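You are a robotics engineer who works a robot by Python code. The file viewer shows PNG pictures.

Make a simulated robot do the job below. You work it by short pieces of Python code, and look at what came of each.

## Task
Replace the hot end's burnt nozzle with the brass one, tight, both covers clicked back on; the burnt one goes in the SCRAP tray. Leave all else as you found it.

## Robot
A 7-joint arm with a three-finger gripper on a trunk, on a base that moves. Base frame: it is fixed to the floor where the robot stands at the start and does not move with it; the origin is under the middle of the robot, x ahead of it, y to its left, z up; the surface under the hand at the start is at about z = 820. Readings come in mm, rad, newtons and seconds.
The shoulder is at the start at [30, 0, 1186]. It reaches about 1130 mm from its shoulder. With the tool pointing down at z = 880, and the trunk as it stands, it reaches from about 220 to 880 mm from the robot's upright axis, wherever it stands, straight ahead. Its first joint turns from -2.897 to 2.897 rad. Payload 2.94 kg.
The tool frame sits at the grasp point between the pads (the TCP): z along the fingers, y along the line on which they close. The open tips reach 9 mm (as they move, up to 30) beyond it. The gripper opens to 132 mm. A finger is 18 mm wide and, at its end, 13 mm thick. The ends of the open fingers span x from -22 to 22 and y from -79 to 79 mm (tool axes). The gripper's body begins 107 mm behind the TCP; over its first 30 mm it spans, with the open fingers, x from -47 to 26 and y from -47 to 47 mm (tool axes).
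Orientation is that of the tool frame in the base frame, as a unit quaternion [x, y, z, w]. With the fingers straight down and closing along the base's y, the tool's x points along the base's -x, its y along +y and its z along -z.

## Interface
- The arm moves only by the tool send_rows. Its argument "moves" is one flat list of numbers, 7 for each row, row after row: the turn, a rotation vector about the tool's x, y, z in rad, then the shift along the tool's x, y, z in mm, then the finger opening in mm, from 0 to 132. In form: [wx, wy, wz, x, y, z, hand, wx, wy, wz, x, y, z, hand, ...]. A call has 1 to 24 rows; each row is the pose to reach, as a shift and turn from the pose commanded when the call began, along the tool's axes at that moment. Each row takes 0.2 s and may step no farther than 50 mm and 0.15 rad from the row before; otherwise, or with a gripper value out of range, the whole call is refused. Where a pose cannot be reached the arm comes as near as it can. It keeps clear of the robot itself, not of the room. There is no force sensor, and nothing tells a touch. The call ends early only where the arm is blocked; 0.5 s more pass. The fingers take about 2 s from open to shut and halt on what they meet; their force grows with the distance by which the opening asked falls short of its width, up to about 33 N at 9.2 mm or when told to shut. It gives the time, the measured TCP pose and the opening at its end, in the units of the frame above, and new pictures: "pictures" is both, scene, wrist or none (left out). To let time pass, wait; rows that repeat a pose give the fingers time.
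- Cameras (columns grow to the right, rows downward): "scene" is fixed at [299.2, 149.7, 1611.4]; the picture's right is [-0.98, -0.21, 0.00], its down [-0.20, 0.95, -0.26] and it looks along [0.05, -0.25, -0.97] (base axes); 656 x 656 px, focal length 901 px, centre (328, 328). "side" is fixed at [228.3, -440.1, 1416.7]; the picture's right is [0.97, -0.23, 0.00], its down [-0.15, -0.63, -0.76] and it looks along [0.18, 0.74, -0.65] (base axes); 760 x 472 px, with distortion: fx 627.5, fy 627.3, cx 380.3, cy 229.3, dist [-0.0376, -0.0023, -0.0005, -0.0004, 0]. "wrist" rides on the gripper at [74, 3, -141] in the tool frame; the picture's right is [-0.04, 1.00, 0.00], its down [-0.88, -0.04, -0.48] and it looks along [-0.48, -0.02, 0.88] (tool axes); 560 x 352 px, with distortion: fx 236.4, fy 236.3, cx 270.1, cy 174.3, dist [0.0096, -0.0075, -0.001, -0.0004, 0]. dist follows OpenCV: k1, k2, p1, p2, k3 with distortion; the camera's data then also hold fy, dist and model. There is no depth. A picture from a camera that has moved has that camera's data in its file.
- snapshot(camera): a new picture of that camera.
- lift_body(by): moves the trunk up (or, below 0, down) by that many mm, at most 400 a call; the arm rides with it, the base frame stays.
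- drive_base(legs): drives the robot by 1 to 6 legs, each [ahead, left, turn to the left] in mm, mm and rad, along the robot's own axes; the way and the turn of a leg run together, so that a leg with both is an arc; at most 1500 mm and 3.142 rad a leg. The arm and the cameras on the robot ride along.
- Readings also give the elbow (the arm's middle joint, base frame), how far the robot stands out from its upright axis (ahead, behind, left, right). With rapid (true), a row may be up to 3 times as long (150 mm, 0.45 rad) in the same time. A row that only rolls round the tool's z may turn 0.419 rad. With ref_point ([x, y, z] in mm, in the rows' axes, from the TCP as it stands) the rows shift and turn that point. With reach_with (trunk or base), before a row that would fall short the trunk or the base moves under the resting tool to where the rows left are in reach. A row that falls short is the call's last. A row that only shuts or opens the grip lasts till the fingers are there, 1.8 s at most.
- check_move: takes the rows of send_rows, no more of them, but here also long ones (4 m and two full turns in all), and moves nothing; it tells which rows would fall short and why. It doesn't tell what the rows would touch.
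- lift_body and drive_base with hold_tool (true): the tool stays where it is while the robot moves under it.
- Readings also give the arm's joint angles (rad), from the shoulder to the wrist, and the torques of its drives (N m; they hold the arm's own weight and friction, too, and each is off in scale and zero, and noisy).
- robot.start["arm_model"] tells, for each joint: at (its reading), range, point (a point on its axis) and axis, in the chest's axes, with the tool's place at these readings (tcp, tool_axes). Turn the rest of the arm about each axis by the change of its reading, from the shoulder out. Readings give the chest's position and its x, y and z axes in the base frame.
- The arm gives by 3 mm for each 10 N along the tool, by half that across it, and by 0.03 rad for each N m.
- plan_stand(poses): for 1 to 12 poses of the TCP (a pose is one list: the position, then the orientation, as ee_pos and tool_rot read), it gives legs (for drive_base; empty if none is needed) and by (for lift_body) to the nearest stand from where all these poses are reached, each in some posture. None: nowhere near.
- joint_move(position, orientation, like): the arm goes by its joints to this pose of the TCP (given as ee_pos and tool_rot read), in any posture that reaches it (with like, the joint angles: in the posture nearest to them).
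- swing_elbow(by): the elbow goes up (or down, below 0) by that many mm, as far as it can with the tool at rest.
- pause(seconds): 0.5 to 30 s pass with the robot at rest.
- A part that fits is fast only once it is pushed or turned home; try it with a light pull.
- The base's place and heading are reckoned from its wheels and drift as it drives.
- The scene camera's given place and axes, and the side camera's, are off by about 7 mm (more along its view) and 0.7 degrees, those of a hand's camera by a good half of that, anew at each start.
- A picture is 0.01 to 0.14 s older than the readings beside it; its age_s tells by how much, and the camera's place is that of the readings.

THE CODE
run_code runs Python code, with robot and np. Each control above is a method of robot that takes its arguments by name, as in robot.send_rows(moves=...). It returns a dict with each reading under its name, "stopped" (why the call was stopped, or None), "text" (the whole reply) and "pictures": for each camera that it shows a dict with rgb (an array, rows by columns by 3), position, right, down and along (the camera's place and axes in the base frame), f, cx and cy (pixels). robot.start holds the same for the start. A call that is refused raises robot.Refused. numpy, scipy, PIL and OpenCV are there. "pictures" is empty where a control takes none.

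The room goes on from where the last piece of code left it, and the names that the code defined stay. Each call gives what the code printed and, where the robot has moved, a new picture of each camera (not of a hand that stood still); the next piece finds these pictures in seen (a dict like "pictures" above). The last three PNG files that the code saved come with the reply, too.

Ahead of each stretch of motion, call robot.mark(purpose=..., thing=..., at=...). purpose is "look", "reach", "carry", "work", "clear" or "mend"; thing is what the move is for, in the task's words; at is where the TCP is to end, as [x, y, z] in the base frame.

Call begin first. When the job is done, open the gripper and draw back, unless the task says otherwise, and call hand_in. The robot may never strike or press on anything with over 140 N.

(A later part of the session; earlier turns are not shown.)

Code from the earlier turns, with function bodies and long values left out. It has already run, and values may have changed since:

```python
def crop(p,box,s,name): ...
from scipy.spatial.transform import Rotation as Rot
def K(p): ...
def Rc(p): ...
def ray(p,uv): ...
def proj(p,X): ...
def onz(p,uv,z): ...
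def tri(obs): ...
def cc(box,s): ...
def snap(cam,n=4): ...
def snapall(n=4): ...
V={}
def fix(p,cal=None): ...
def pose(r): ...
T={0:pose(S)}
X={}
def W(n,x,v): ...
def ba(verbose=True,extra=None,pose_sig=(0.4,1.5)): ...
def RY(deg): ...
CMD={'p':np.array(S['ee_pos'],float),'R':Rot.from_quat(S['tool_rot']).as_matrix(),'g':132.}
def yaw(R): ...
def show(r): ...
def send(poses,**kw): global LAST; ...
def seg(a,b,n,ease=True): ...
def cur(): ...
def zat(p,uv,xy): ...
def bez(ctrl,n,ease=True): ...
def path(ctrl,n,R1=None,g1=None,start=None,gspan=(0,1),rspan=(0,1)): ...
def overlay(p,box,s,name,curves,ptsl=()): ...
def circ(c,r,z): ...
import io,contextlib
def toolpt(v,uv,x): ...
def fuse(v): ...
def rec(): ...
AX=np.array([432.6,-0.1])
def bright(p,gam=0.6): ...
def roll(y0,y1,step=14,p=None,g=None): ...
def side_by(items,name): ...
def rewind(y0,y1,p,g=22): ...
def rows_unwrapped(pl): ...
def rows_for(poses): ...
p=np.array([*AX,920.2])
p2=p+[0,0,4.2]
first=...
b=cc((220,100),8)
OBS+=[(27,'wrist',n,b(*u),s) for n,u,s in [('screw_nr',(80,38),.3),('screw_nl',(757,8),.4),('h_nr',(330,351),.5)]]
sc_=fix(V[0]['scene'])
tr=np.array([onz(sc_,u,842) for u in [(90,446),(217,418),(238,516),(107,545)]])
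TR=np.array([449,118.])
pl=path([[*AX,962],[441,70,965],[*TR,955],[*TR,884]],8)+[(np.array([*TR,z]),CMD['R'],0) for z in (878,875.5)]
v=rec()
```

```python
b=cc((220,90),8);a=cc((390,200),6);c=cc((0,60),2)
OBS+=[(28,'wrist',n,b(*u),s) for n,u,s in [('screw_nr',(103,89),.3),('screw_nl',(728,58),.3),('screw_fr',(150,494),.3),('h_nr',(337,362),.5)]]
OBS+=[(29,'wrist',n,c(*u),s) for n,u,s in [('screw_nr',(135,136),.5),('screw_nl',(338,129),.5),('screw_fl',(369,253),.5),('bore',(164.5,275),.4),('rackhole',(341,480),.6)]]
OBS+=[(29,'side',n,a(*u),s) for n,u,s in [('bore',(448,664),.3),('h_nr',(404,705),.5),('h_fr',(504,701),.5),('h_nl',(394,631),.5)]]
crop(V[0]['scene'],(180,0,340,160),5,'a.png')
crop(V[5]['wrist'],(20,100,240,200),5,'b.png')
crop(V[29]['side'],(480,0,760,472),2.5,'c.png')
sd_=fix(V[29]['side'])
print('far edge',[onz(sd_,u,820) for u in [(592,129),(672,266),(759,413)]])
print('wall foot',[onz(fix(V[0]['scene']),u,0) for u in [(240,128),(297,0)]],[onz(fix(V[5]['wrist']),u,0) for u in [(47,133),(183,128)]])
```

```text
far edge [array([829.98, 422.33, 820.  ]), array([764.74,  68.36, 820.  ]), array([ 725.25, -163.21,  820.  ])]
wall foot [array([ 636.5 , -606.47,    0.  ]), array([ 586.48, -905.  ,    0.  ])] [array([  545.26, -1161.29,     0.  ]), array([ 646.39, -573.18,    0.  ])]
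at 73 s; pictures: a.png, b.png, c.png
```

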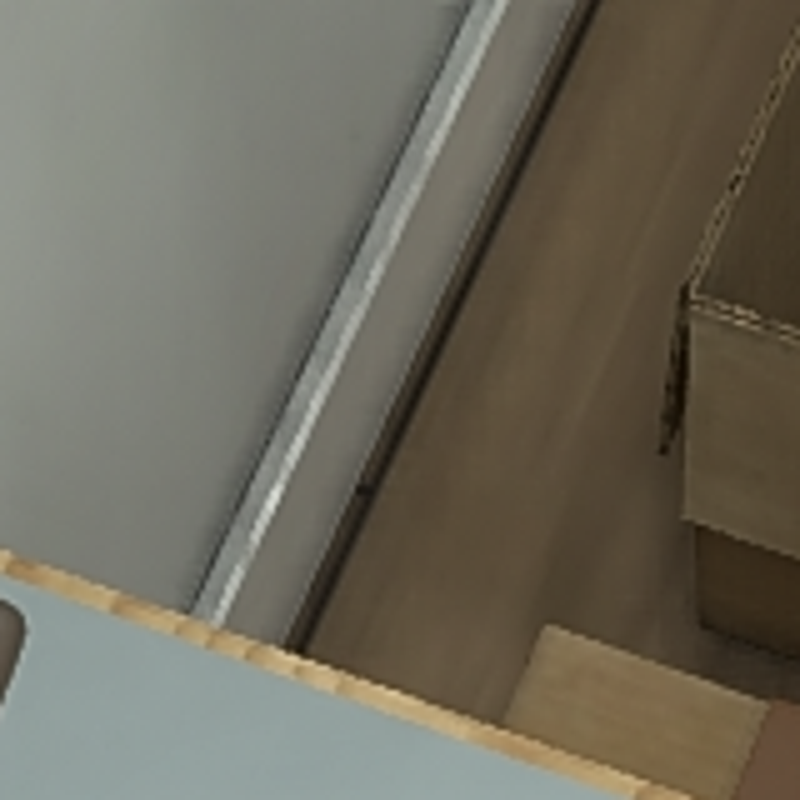

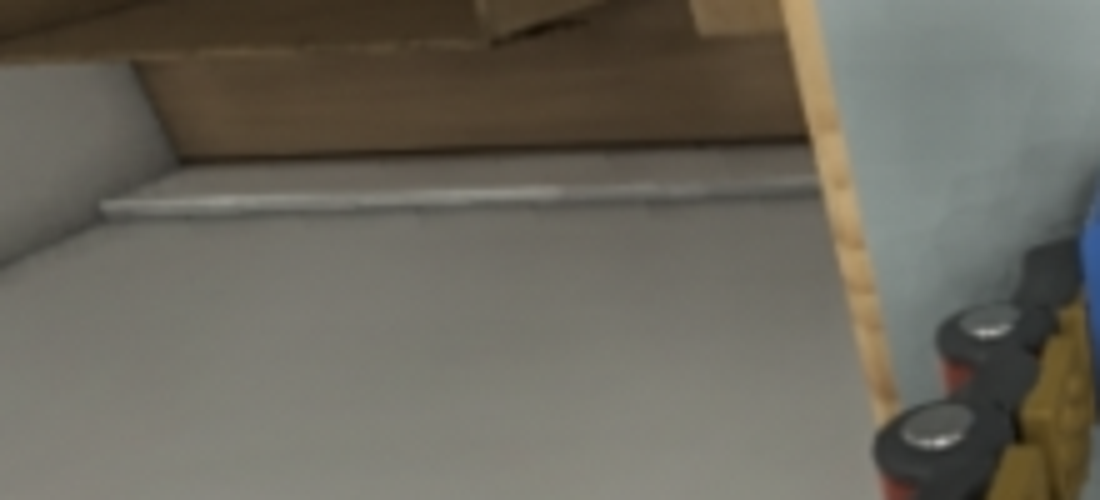

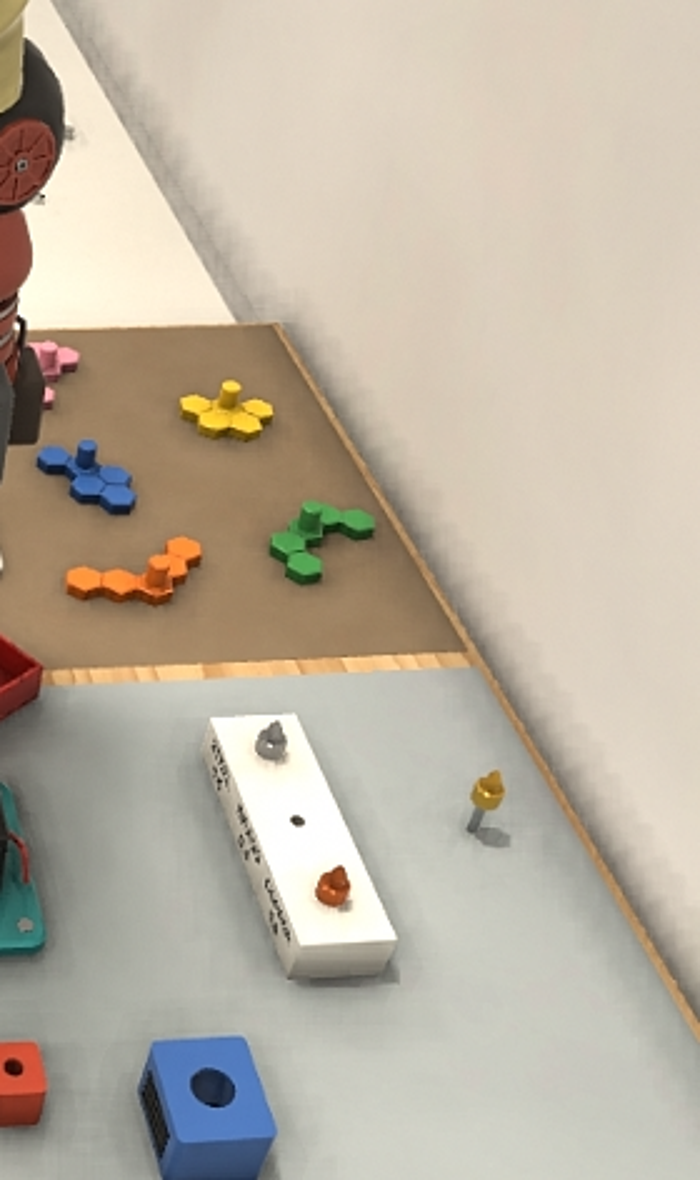

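```python
def tl(v,P): return T[v][0]+np.array(P,float)@T[v][1].T
def tcirc(r,z):
    t=np.linspace(0,2*np.pi,60); return np.c_[r*np.cos(t),r*np.sin(t),np.full(60,z)]
v=17
overlay(V[v]['side'],(420,0,600,300),4,'a.png',[tl(v,[[-47,y,z] for y,z in((-15,-110),(15,-110),(15,-170),(-15,-170),(-15,-110))])]+[tl(v,tcirc(47,z)) for z in(-200,-268)])
n=np.array([np.cos(np.radians(-10)),np.sin(np.radians(-10))])
a=cc((180,0),5); p=fix(V[0]['scene'])
foot=onz(p,a(292,648),0); 
o,d=ray(p,a(216,622)); t=(n@foot[:2]-n@o[:2])/(n@d[:2]); top=o+t*d
back=onz(p,a(193,610),top[2]); print(n@foot[:2],top,n@back[:2])
crop(V[1]['wrist'],(260,255,310,305),14,'b.png')
crop(V[28]['wrist'],(260,265,310,315),14,'c.png')
```

```text
735.042956634774 [ 647.64 -560.02  102.06] 744.7559998413823
at 73 s; pictures: a.png, b.png, c.png
```

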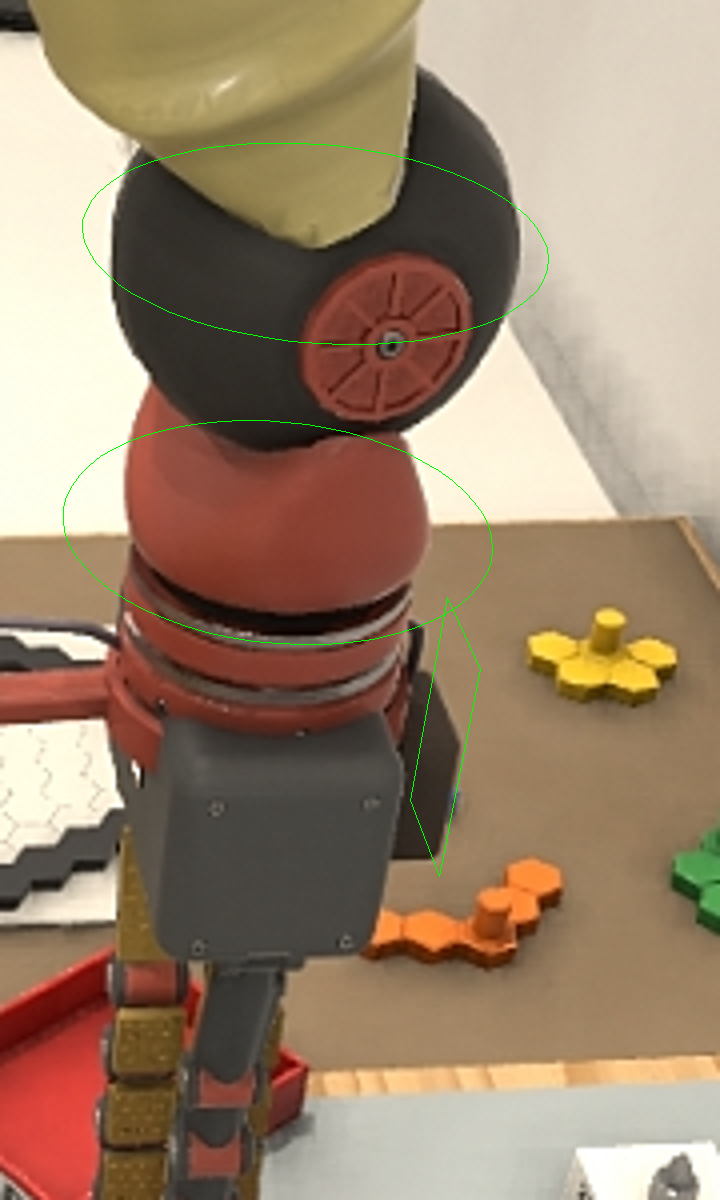

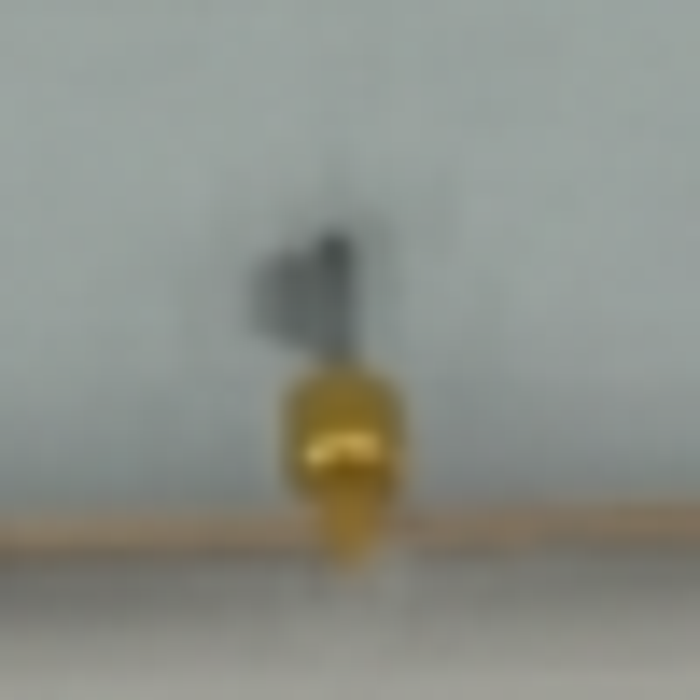

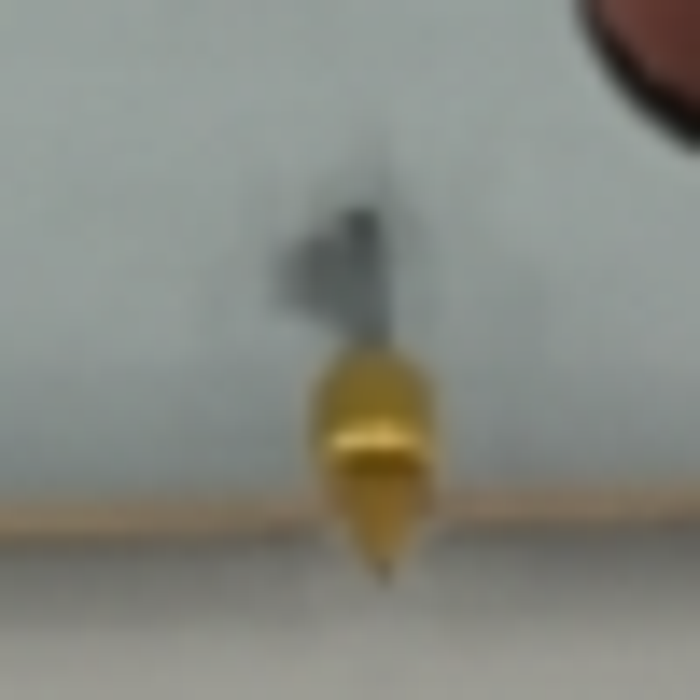

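```python
b=cc((260,255),14);c=cc((260,265),14);a=cc((650,295),16)
OBS=[o for o in OBS if not (o[2].startswith('brass') and (o[0]==1 or o[1]=='side'))]
OBS+=[(1,'wrist','brass_foot',b(334,243),.5),(1,'wrist','brass_head',b(345,437),.4),(1,'wrist','brass_tip',b(352,570),.7),
(28,'wrist','brass_foot',c(362,219),.5),(28,'wrist','brass_head',c(376,422),.4),(28,'wrist','brass_tip',c(384,582),.6),
(0,'side','brass_foot',a(300,585),.4),(0,'side','brass_head',a(402,358),.4),(0,'side','brass_tip',a(462,208),.6)]
def vert(P): return np.r_[(P['brass_foot']-P['brass_head'])[:2]/.5,(P['brass_tip']-P['brass_head'])[:2]/.5]
def runba(keys,**kw):
    f=io.StringIO()
    with contextlib.redirect_stdout(f): ba(True,pose_sig=(.6,2),**kw)
    t=f.getvalue().split('\n'); print(t[0])
    for l in t:
        if l.split(' ')[0] in keys or l.startswith('big'): print(l)
    return t
t=runba(['brass_foot','brass_head','brass_tip','bore','h_nr','redT','blueT'],extra=vert)
BR=X['brass_head'][:2].copy()
p,R,g=cur()
robot.mark(purpose='clear',thing='burnt nozzle',at=list(p+[0,0,30]))
send([(p,R,30),(p+[0,0,10],R,30),(p+[0,0,30],R,30)])
v=rec()
crop(V[v]['wrist'],(180,60,380,240),4,'a.png')
robot.mark(purpose='reach',thing='brass nozzle',at=[*BR,900])
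pl=path([[460,112,945],[600,20,950],[*(BR-[6,-1]),945],[*BR,900]],11)
send(pl)
v=rec()
overlay(V[v]['wrist'],(230,100,320,190),10,'b.png',[circ(BR,6.5,841),circ(BR,6.5,851),circ(BR,2.3,820)],[[*BR,863]])
crop(V[v]['side'],(620,200,760,360),6,'c.png')
```

```text
{'scene': array([  2.68,   3.  ,   9.82,  10.92,   4.97, -10.51]), 'side': array([ 2.32,  6.48,  3.53, -4.31,  1.74,  5.11]), 'wrist': array([-2.3 , -3.09,  4.76,  2.11, -2.86,  2.01])} cost 63.97944186869398 216
blueT [ 489.33 -152.68  852.89] [0.56 0.61 0.97]
bore [432.93   0.11 887.38] [0.34 0.38 0.72]
brass_foot [692.15 -35.07 820.86] [0.98 0.67 1.22]
brass_head [692.06 -35.04 846.89] [0.96 0.64 1.14]
brass_tip [691.82 -35.03 863.58] [1.02 0.68 1.22]
h_nr [422.31  -7.89 887.67] [0.29 0.26 0.7 ]
redT [ 417.65 -120.64  844.83] [0.46 0.47 0.99]
big (0, 'side', 'top_nr') [1.62 0.03]
t 74.6 pos [449.4 119.3 904.4] yaw -9.8 zax [    0.     4. -1000.] open 29.8 err [ 0.4  1.3 -1.1] stop None q [-0.274, 0.126, 0.698, 1.881, 0.007, 0.433, 0.438] tq [0.83, -19.73, -17.03, -8.71, -0.25, 0.21, 0.33]
view 30 fused [449.92 119.67 904.6 ] cmd [449.  118.  905.5]
t 77.4 pos [693.6 -34.9 897.1] yaw -9.8 zax [   -2.     4. -1000.] open 29.8 err [ 1.54  0.14 -2.9 ] stop None q [0.054, 0.599, 0.487, 1.297, 0.003, 0.757, 0.113] tq [0.11, -31.97, -21.85, -11.96, -0.12, 0.23, 0.28]
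view 31 fused [693.31 -34.33 897.82] cmd [692.06 -35.04 900.  ]
at 77 s; pictures: scene, wrist, side, a.png, b.png, c.png
```

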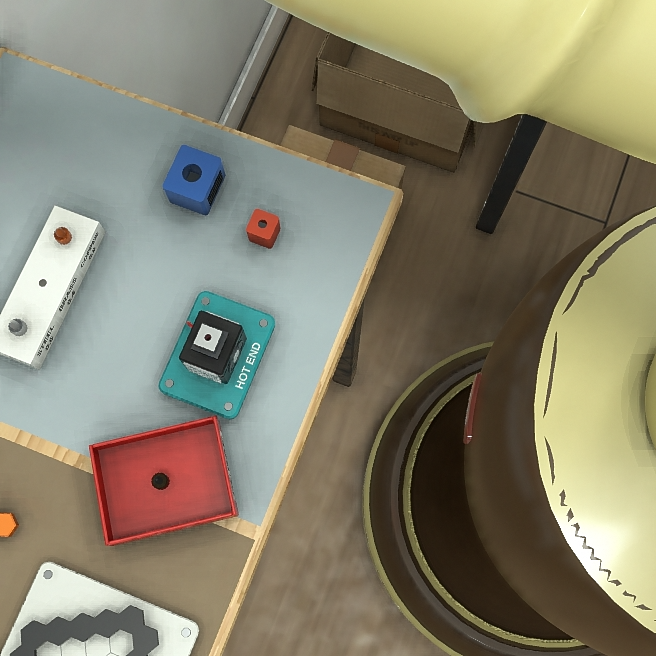

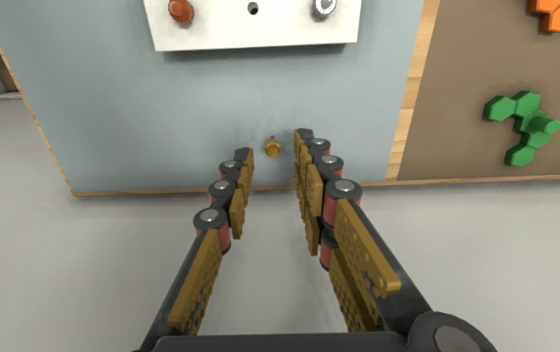

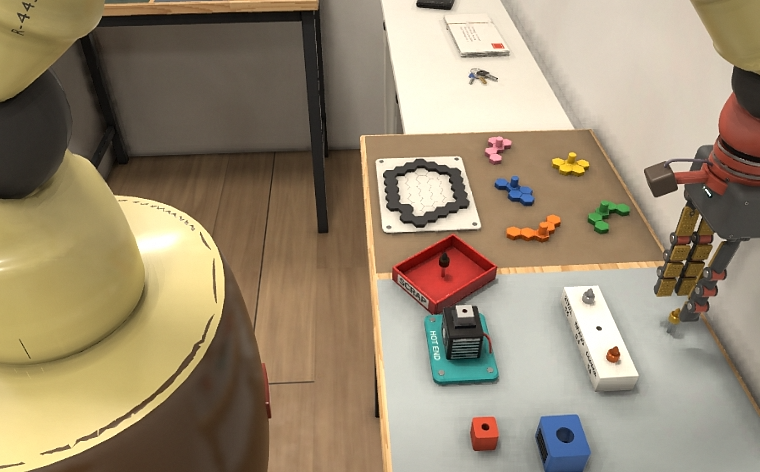

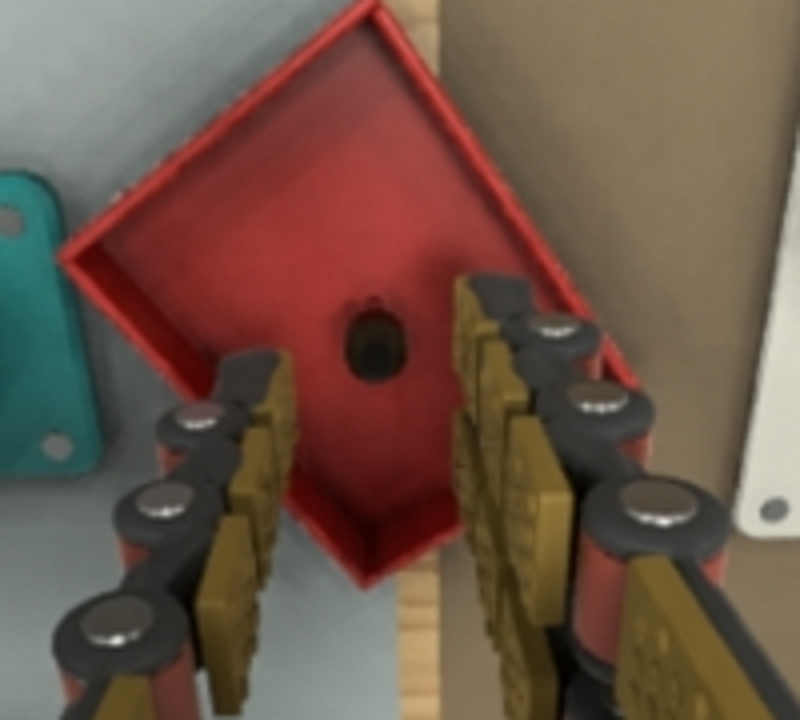

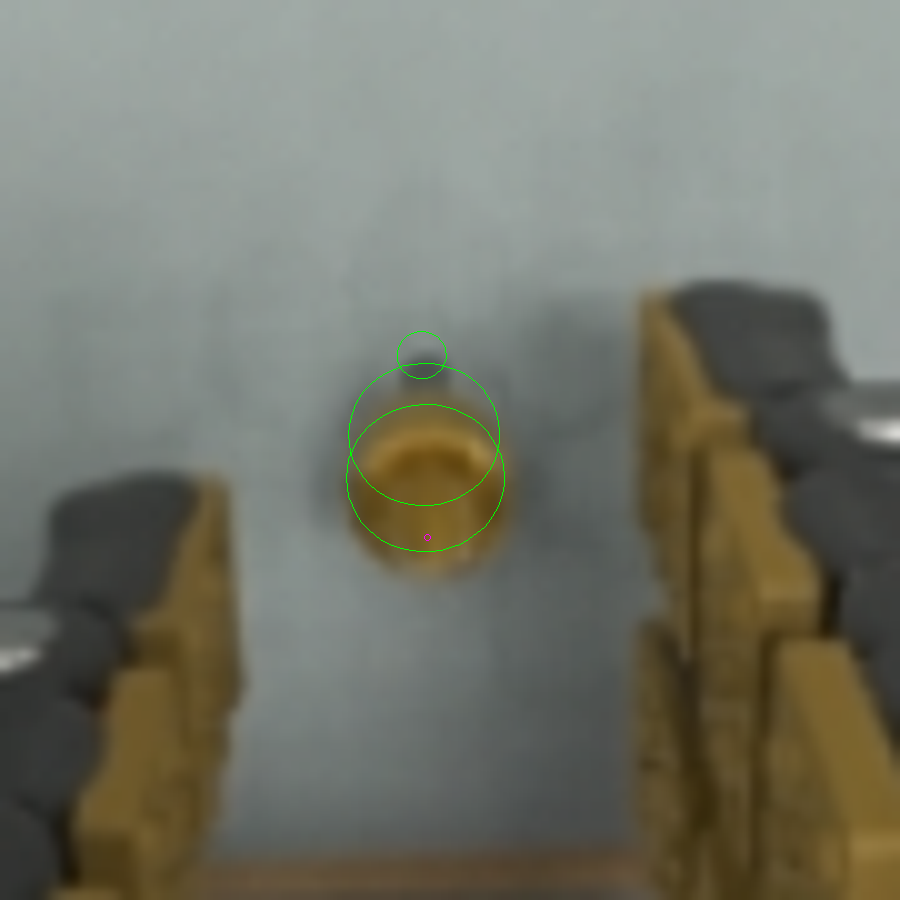

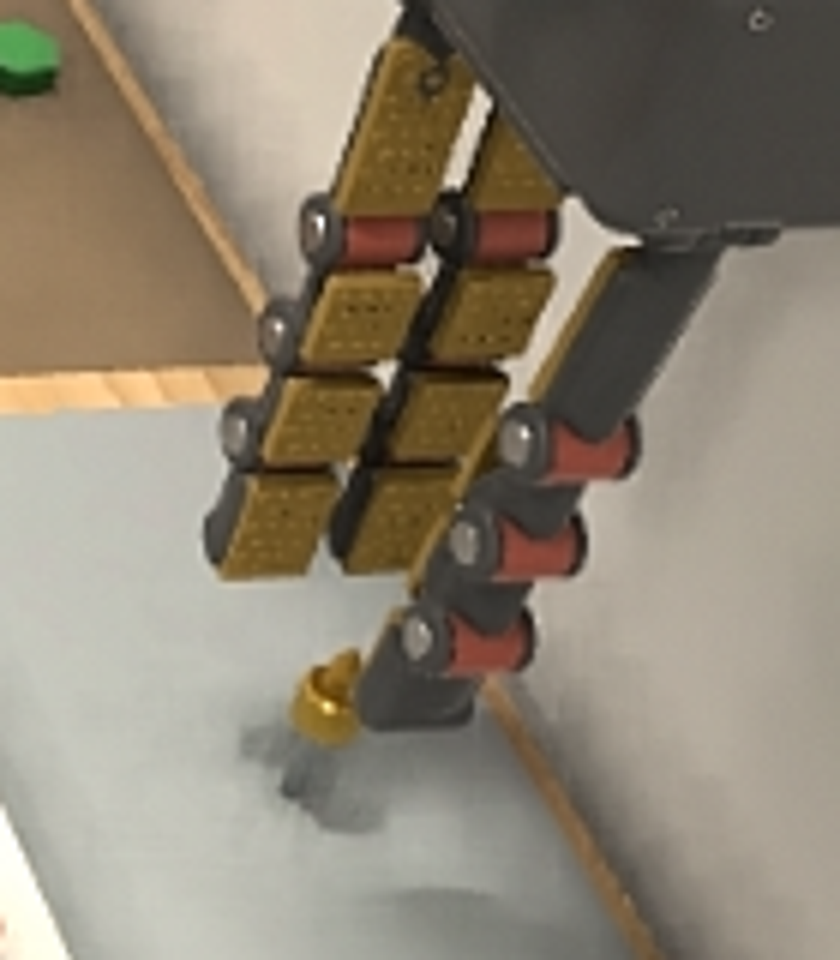

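```python
b=cc((230,100),10);c=cc((620,200),6)
OBS+=[(31,'wrist','brass_head',b(431,483),.3),(31,'wrist','brass_foot',b(425,378),.4),(31,'wrist','rackhole',(252.5,8),.5),
(31,'side','@b1',c(760,20),.4),(31,'side','@b3',c(667,217),.4),
(31,'side','@30fp1',c(314,230),.4),(31,'side','@30fp3',c(234,430),.4),(31,'side','@30tp1',c(520,438),.4),(31,'side','@30tp3',c(419,637),.4)]
a=cc((180,60),4)
OBS+=[(30,'wrist','@30fp1',a(659,501),.5),(30,'wrist','@30fp3',a(552,325),.5),(30,'wrist','@30tp1',a(118,620),.5),(30,'wrist','@30tp3',a(197,417),.5),(30,'wrist','screw_nl',a(8,219),.5),(30,'wrist','screw_fl',a(57,445),.4)]
for k,x in {'@30fp1':[22.5,28,-53],'@30fp3':[22.5,27.5,-1],'@30tp1':[10,-28,-53],'@30tp3':[10,-27.5,-1]}.items(): X[k]=np.array(x,float)
OBS+=[(31,'scene','bore',(207.5,337),.4)]
t=runba(['brass_foot','brass_head','brass_tip','bore','@30fp1','@30fp3','@30tp1','@30tp3','rackhole'],extra=vert)
i=[k for k,l in enumerate(t) if l.startswith('pose d')][0]; print('\n'.join(t[i:]))
# where the burnt collar sat in the hand
for vv,uv in ((27,cc((220,100),8)(435,488)),(28,cc((220,90),8)(434,568))):
    o,d=ray(fix(V[vv]['wrist']),uv); t0,Rr=T[vv]; o=Rr.T@(o-t0); d=Rr.T@d
    print([o+d*(z-o[2])/d[2] for z in (24,)])
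o,d=ray(fix(V[31]['wrist']),b(431,483)); t0,Rr=T[31]; 
for z in (846,847): x=o+d*(z-o[2])/d[2]; print(x,Rr.T@(x-t0))
```

```text
{'scene': array([  2.94,   3.4 ,   7.93,  10.47,   5.07, -10.48]), 'side': array([ 1.85,  6.47,  1.76, -4.4 ,  1.34,  5.22]), 'wrist': array([-2.3 , -3.07,  4.41,  1.84, -2.64,  2.2 ])} cost 70.49978270248387 232
@30fp1 [ 22.75  28.87 -50.85] [0.75 0.56 1.24]
@30fp3 [23.53 26.71 -0.42] [0.58 0.48 1.24]
@30tp1 [ 10.1  -29.42 -51.74] [0.54 0.34 0.82]
@30tp3 [  9.97 -28.65   0.36] [0.5  0.35 0.94]
bore [432.96   0.03 887.17] [0.31 0.31 0.71]
brass_foot [693.08 -35.15 820.34] [0.73 0.49 1.05]
brass_head [693.1  -35.06 846.43] [0.7  0.46 0.99]
brass_tip [692.84 -35.05 863.13] [0.82 0.55 1.1 ]
rackhole [595.29 -28.02 845.26] [0.47 0.36 0.81]
big (0, 'side', 'top_nr') [1.61 0.03]
pose d [[-0.46 -0.19  0.47  1.06 -0.44 -0.66]
 [ 0.73 -0.17  0.73 -1.35 -0.5   0.17]
 [ 0.94  0.06 -0.05  0.    0.08  0.04]
 [-0.24 -0.09 -0.08  0.5  -0.02  0.09]
 [ 0.13 -0.75 -0.09 -0.61  0.61  1.03]
 [ 0.33  0.41 -0.44  0.9  -0.1   1.  ]
 [-0.02 -0.48  0.08 -0.03  0.24 -0.11]
 [ 0.29  0.41  0.03  0.63 -0.19  0.2 ]
 [-0.21  0.33 -0.12 -1.22 -0.58  0.32]
 [-0.53 -0.24  0.13 -1.14 -0.23 -0.07]
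 [ 0.26 -0.17 -0.37 -1.13  1.19 -0.44]
 [-0.62  0.21  0.17  0.09  0.48 -0.52]
 [ 0.01  0.26 -0.04  0.22 -0.02  0.14]
 [ 1.27  0.1  -0.29 -0.05 -0.75 -0.77]
 [ 0.51  0.25  0.24  0.17  0.43  0.36]
 [-0.95 -0.35 -0.36 -0.32  0.64 -0.2 ]
 [ 0.48  0.24  0.11  0.01 -0.28  0.1 ]
 [-0.23  0.59  0.44  0.61  0.    0.42]
 [-0.22  0.2  -0.32  0.45  0.1  -0.22]
 [-0.21 -0.64  0.11 -0.57  0.26 -0.12]
 [-0.97 -0.06 -0.07  0.52  0.71  0.29]]
big (0, 'side', 'top_nr') [1.61 0.03]

[array([-0.14,  0.05, 24.  ])]
[array([-0.14, -0.04, 24.  ])]
[694.38 -35.04 846.  ] [-1.31 -0.65 51.82]
[693.98 -34.97 847.  ] [-0.91 -0.64 50.82]
at 77 s; pictures: none, as the robot has not moved
```

```python
BC=np.array([693.0,-35.8])
robot.mark(purpose='reach',thing='brass nozzle',at=[694,-35,870.3])
send([(np.array([*BC,z]),RY(-10),g) for z,g in ((891,28),(881,25),(875,22),(872.5,21))])
v=rec()
overlay(V[v]['wrist'],(240,120,310,190),12,'b.png',[tl(v,tcirc(6.5,19)+[-0.14,0,0]),tl(v,tcirc(6.5,29)+[-0.14,0,0])])
crop(V[v]['side'],(640,250,740,350),9,'c.png')
```

```text
t 78.5 pos [693.5 -35.5 870.6] yaw -9.8 zax [    0.     4. -1000.] open 21.1 err [ 0.5  0.3 -1.9] stop None q [0.056, 0.634, 0.501, 1.283, 0.003, 0.719, 0.112] tq [0.48, -32.8, -21.37, -11.7, 0.0, 0.22, 0.25]
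view 32 fused [693.22 -34.93 871.15] cmd [693.  -35.8 872.5]
at 79 s; pictures: scene, wrist, side, b.png, c.png
```

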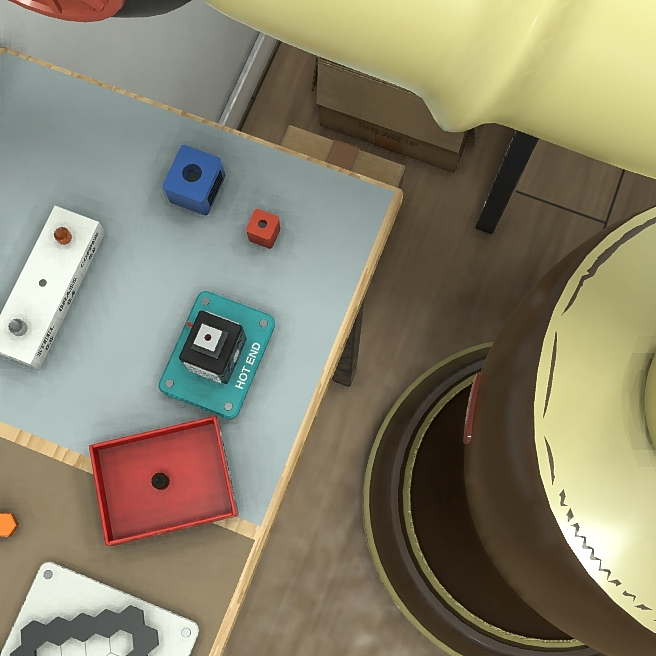

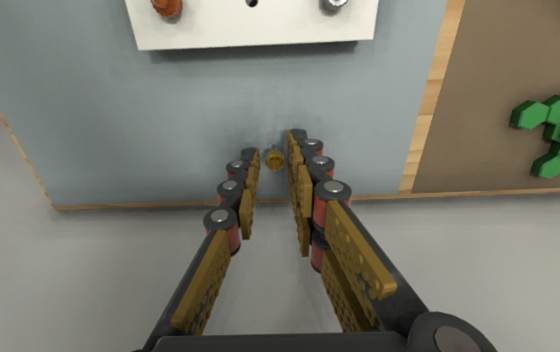

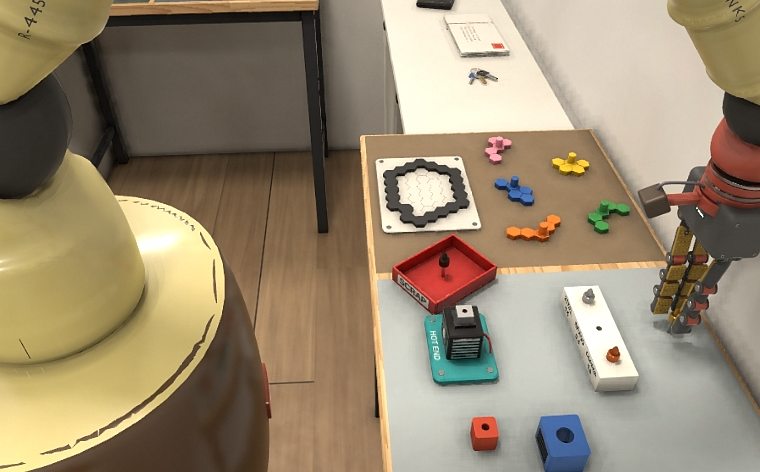

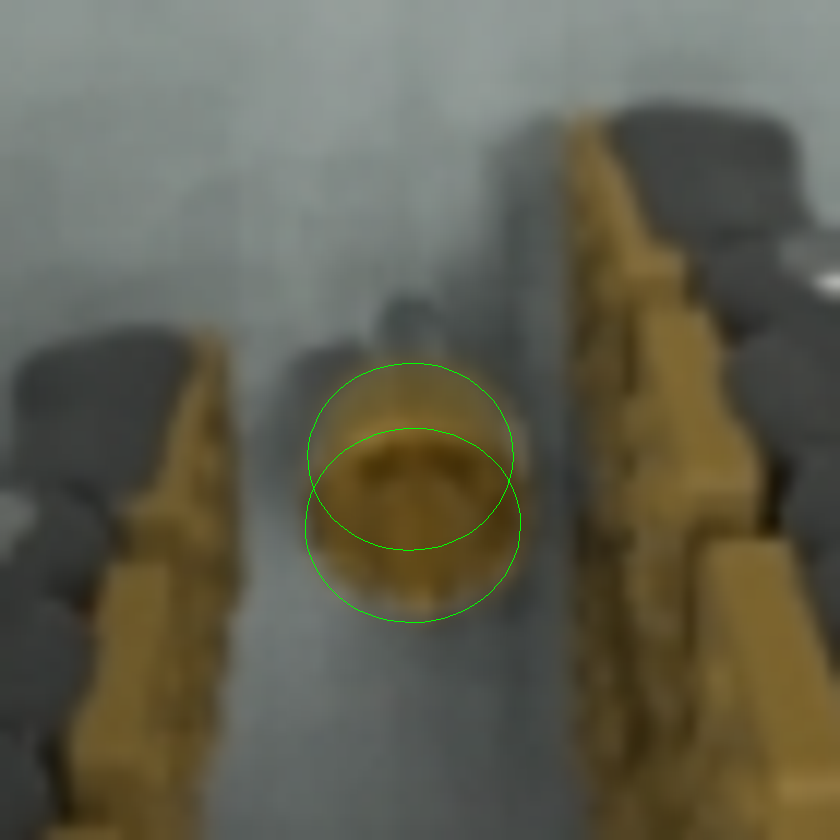

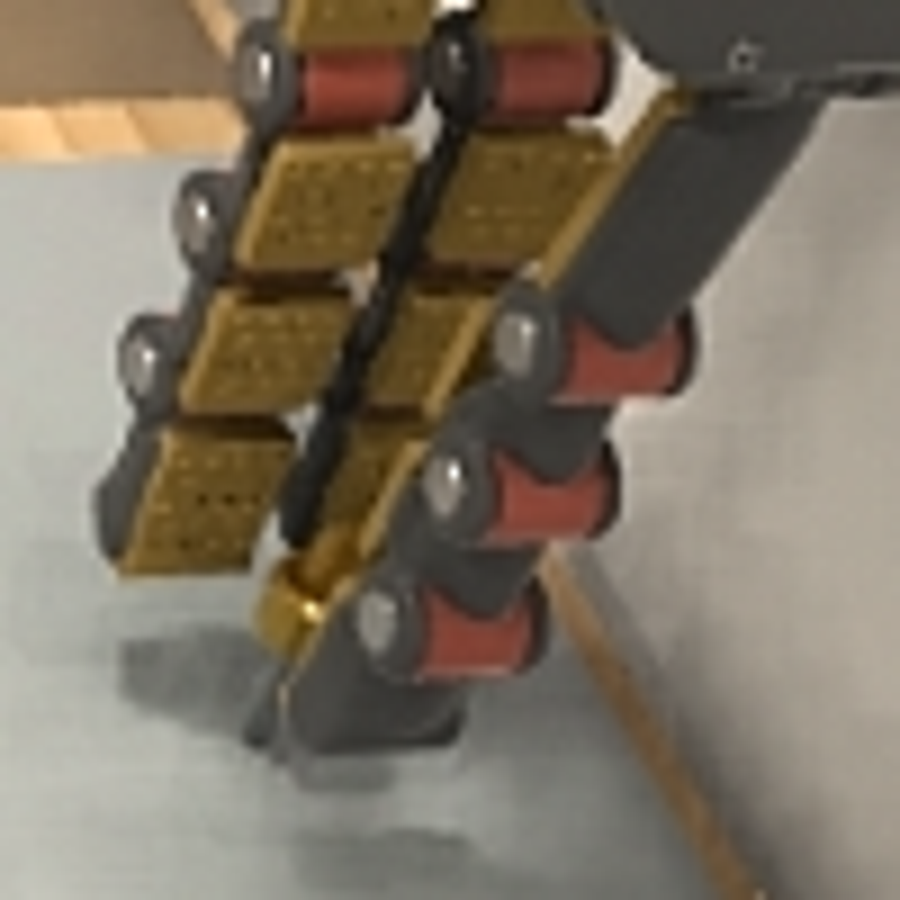

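```python
p=np.array([692.6,-35.4,871.7])
send([(p,RY(-10),17),(p,RY(-10),13.5),(p,RY(-10),0)])
v=rec()
overlay(V[v]['wrist'],(240,120,310,190),12,'a.png',[tl(v,tcirc(6.5,19)+[-0.14,0,0]),tl(v,tcirc(6.5,29)+[-0.14,0,0]),tl(v,tcirc(2.3,50)+[-0.14,0,0])])
overlay(V[v]['side'],(640,250,740,350),9,'c.png',[tl(v,[[0,0,0],[0,0,50]])])
```

```text
t 80.1 pos [693.6 -36.3 870.4] yaw -9.8 zax [    0.     2. -1000.] open 12.3 err [ 1.  -0.9 -1.3] stop None q [0.056, 0.635, 0.501, 1.281, 0.002, 0.721, 0.113] tq [0.64, -33.11, -21.74, -12.39, -0.19, 0.23, 0.36]
view 33 fused [693.82 -36.52 870.22] cmd [692.6 -35.4 871.7]
at 80 s; pictures: scene, wrist, side, a.png, c.png
```

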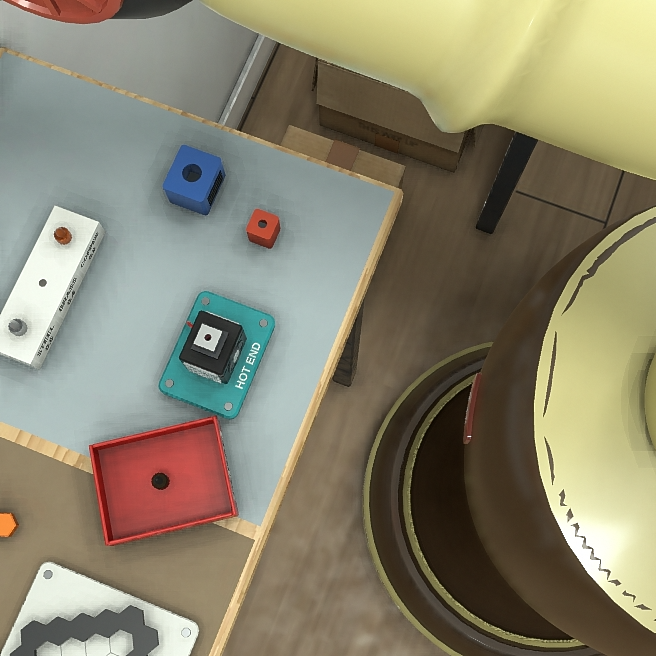

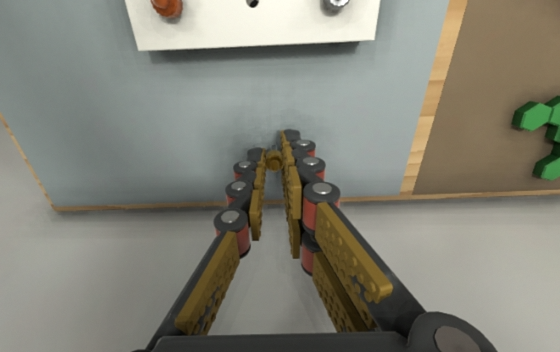

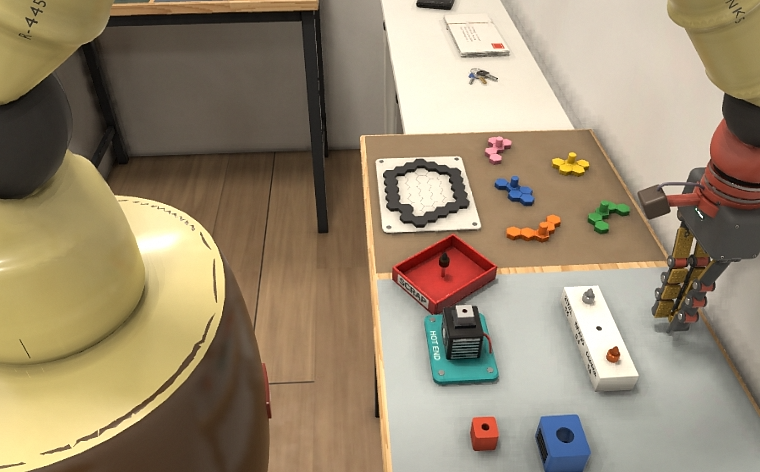

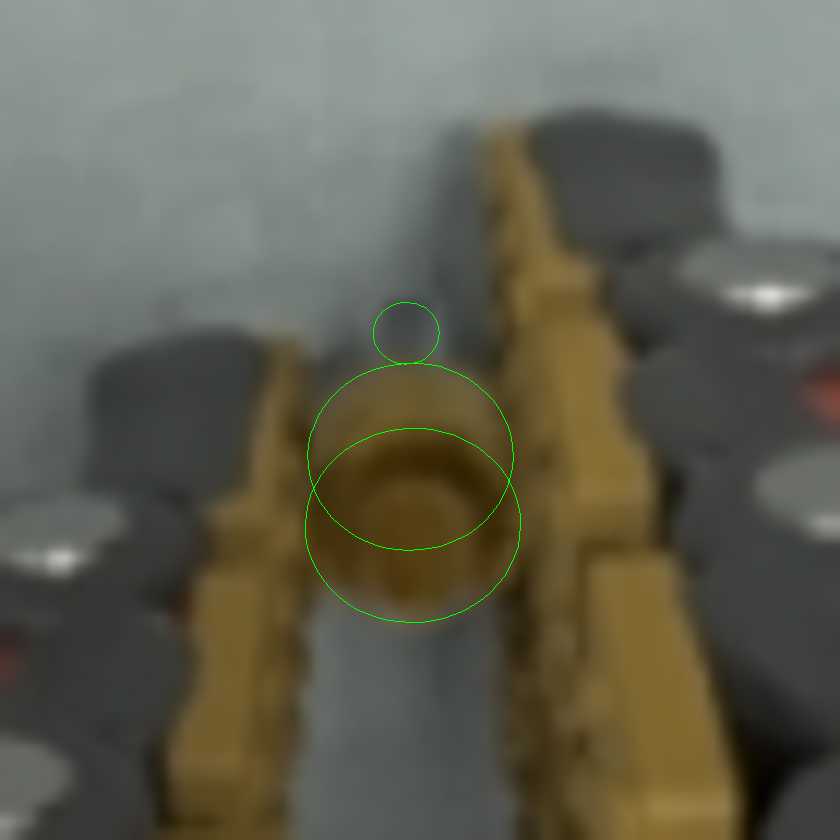

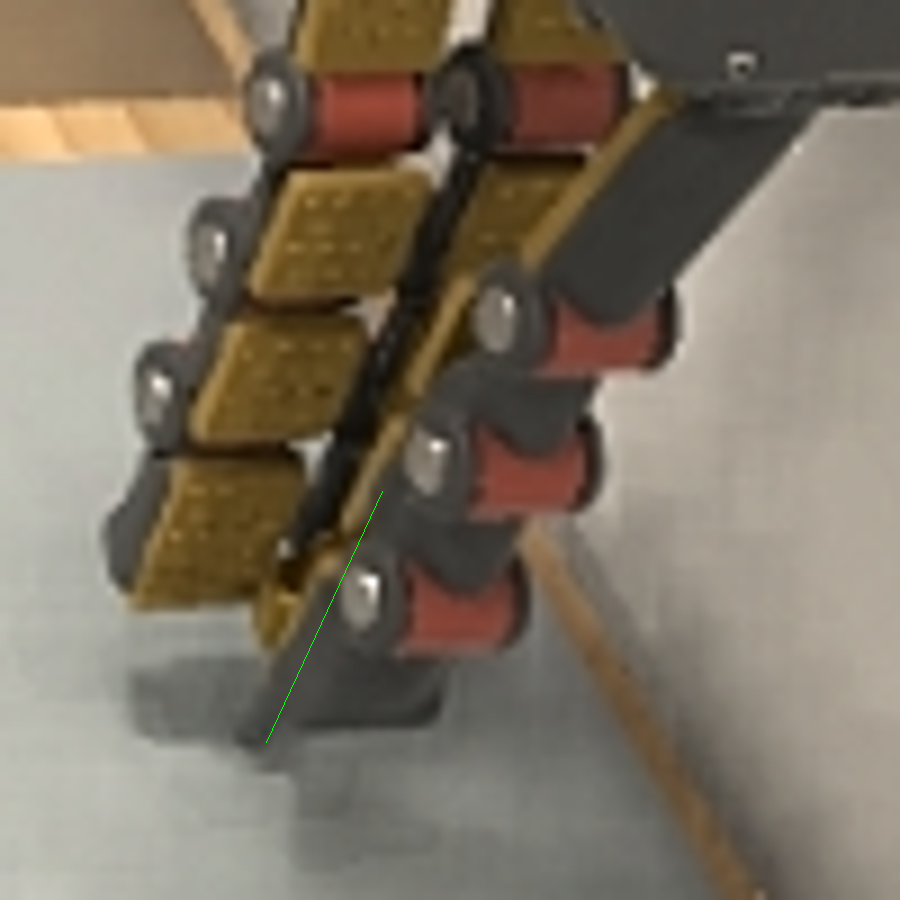

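```python
robot.mark(purpose='carry',thing='brass nozzle',at=[*AX,942])
p,R,g=cur()
send(path([p+[0,0,40],p+[-10,2,70],p+[-60,8,82]],5))
v=rec()
overlay(V[v]['side'],(600,230,740,350),7,'c.png',[tl(v,[[0,0,40],[0,0,50]])])
st=cur()
Pp,s=bez([st[0],[540,-15,965],[450,-2,970],[*AX,972],[*AX,942]],22)
pl=[(q,RY(-10+176*(i+1)/22),0) for i,q in enumerate(Pp)]
print(robot.check_move(moves=rows_for(pl))['text'])
send(pl)
v=rec()
overlay(V[v]['wrist'],(240,110,310,180),12,'a.png',[tl(v,tcirc(6.5,19)+[-0.14,0,0]),tl(v,tcirc(6.5,29)+[-0.14,0,0]),tl(v,tcirc(2.3,50)+[-0.14,0,0])])
crop(V[v]['side'],(435,270,505,340),12,'b.png')
```

```text
t 81.6 pos [633.  -28.4 952.2] yaw -9.8 zax [    0.     2. -1000.] open 12.3 err [ 0.4 -1.  -1.5] stop None q [0.047, 0.391, 0.524, 1.48, 0.002, 0.742, 0.122] tq [1.01, -28.75, -21.05, -12.01, 0.0, 0.34, 0.17]
view 34 fused [633.06 -28.32 950.83] cmd [632.6 -27.4 953.7]
every row is in reach
t 86.6 pos [433.8   0.2 942. ] yaw 166.1 zax [    0.     4. -1000.] open 12.3 err [1.2 0.3 0. ] stop None q [0.005, -0.01, 0.695, 1.976, 0.009, 0.48, -2.911] tq [0.69, -16.55, -16.05, -9.87, 0.1, 0.28, 0.23]
view 35 fused [433.26  -1.27 942.09] cmd [432.6  -0.1 942. ]
at 87 s; pictures: scene, wrist, side, c.png, a.png, b.png
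```

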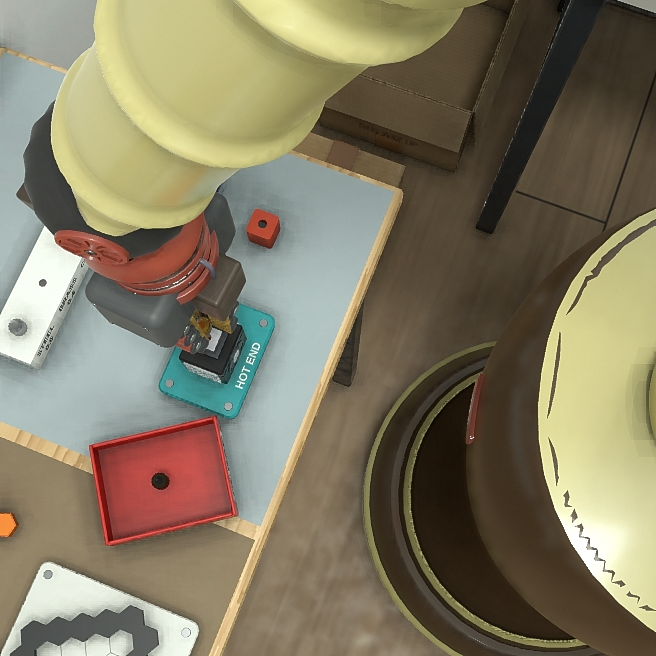

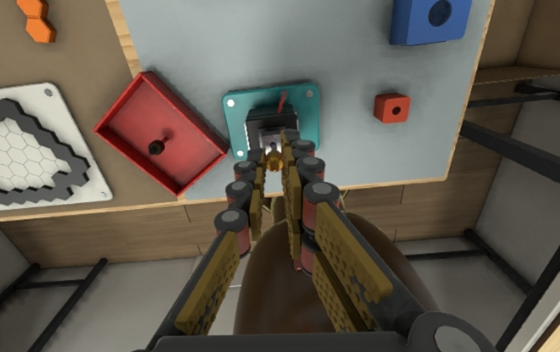

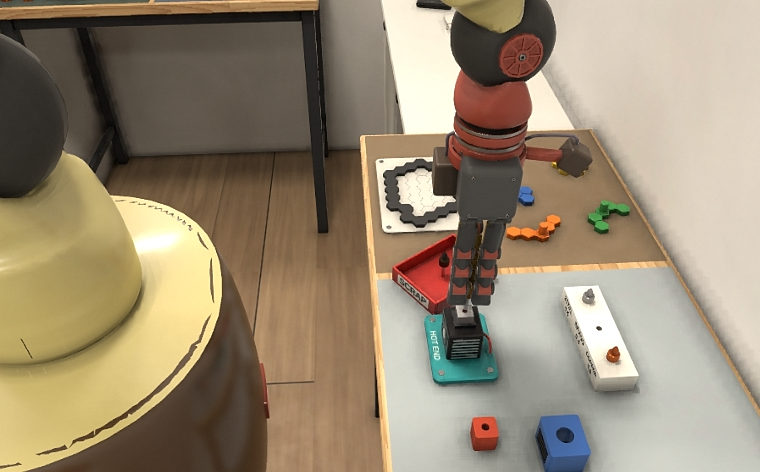

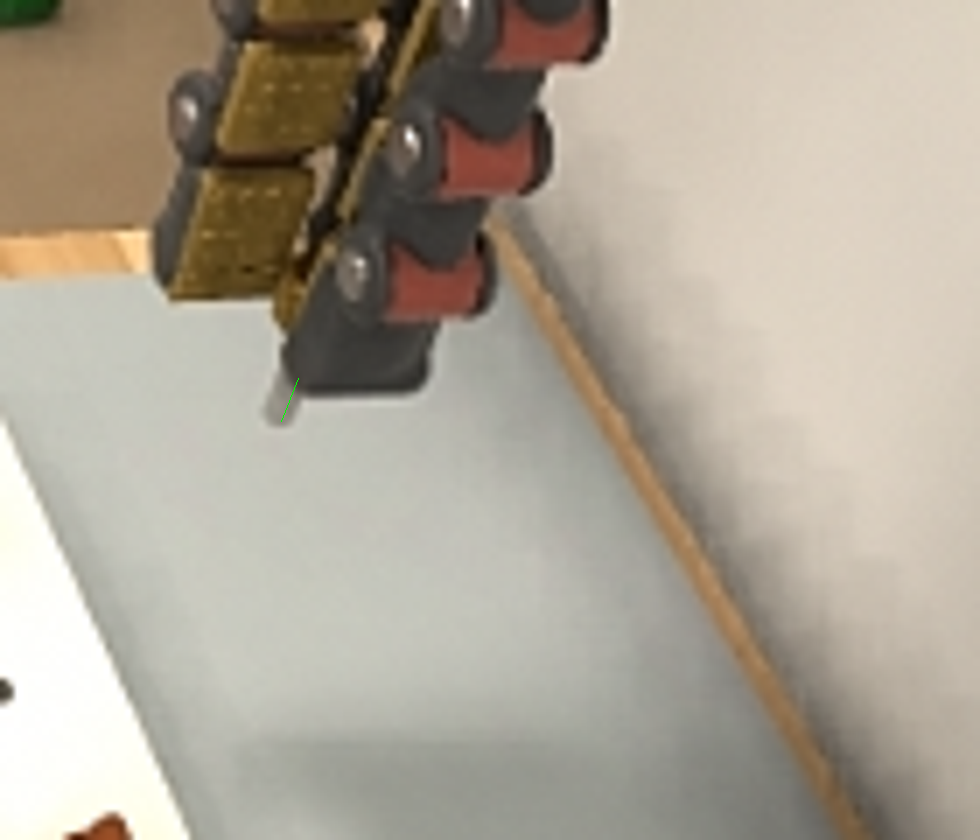

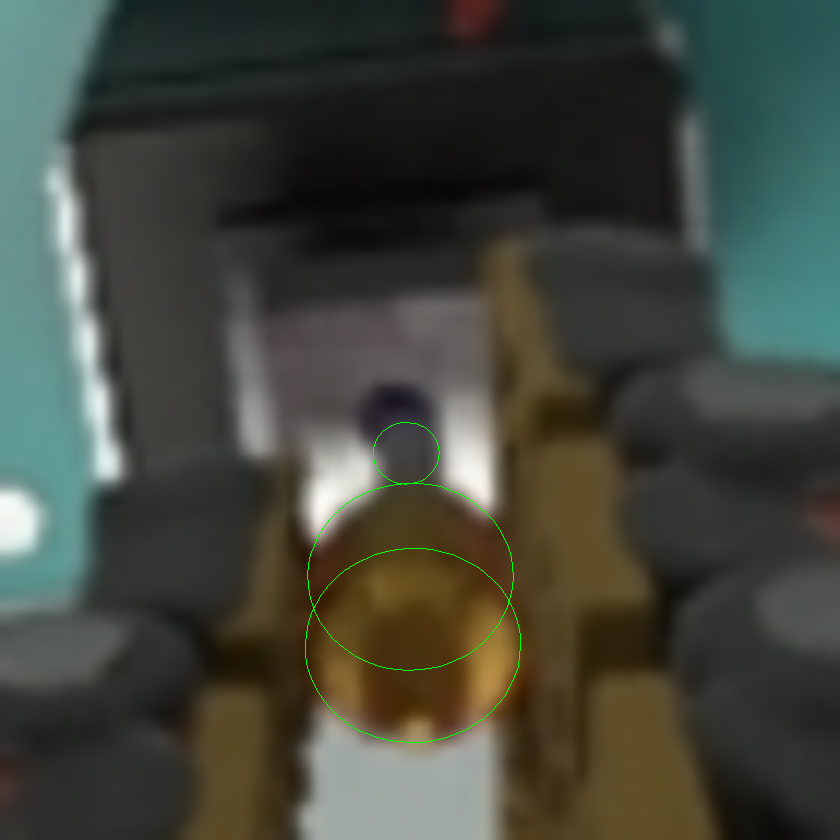

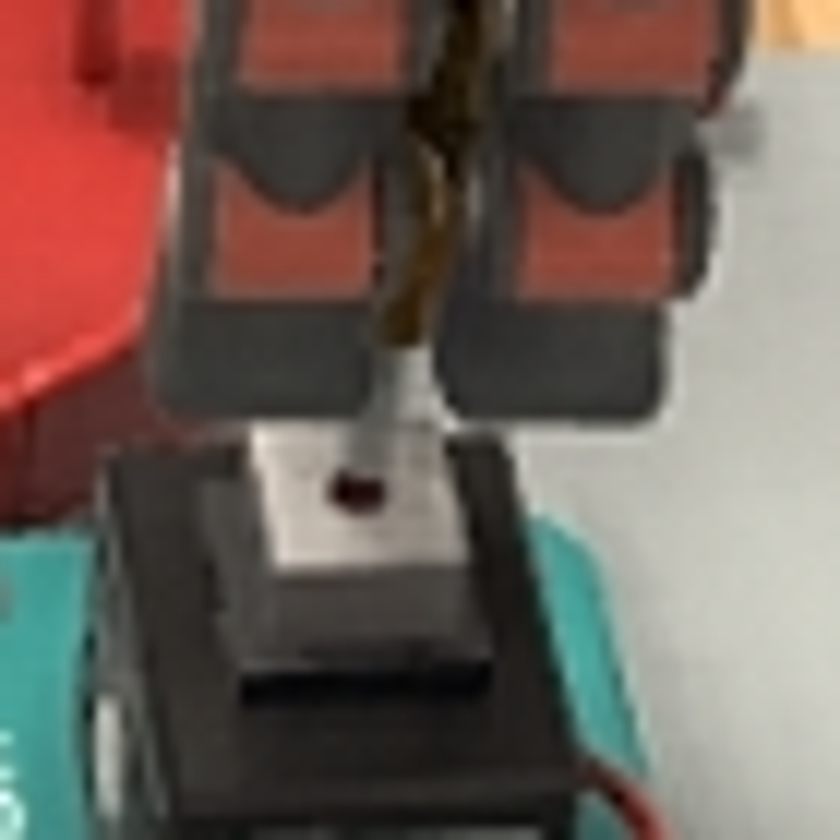

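```python
a=cc((240,110),12);b=cc((435,270),12)
w,s_=fix(V[35]['wrist']),fix(V[35]['side'])
Bo=tri([(w,a(399,421)),(s_,b(358,490))]);St=tri([(w,a(407,452)),(s_,b(371,453))])
print(Bo,St,St[0]-Bo[0])
side_by([(bright(V[35]['wrist'],0.7),(262,135,284,160),30),(V[35]['side'],(455,295,477,320),30)],'a.png')
side_by([(bright(V[28]['wrist'],0.7),(262,135,284,160),30),(V[28]['side'],(455,295,477,320),30)],'b.png')
```

```text
(array([433.31,  -0.43, 886.99]), [array([-0.2,  0.4]), array([0.3, 0.2])]) (array([433.49,  -1.17, 893.06]), [array([-0.1,  0.1]), array([0.1, 0. ])]) [ 0.18 -0.73  6.07]
at 87 s; pictures: a.png, b.png
```

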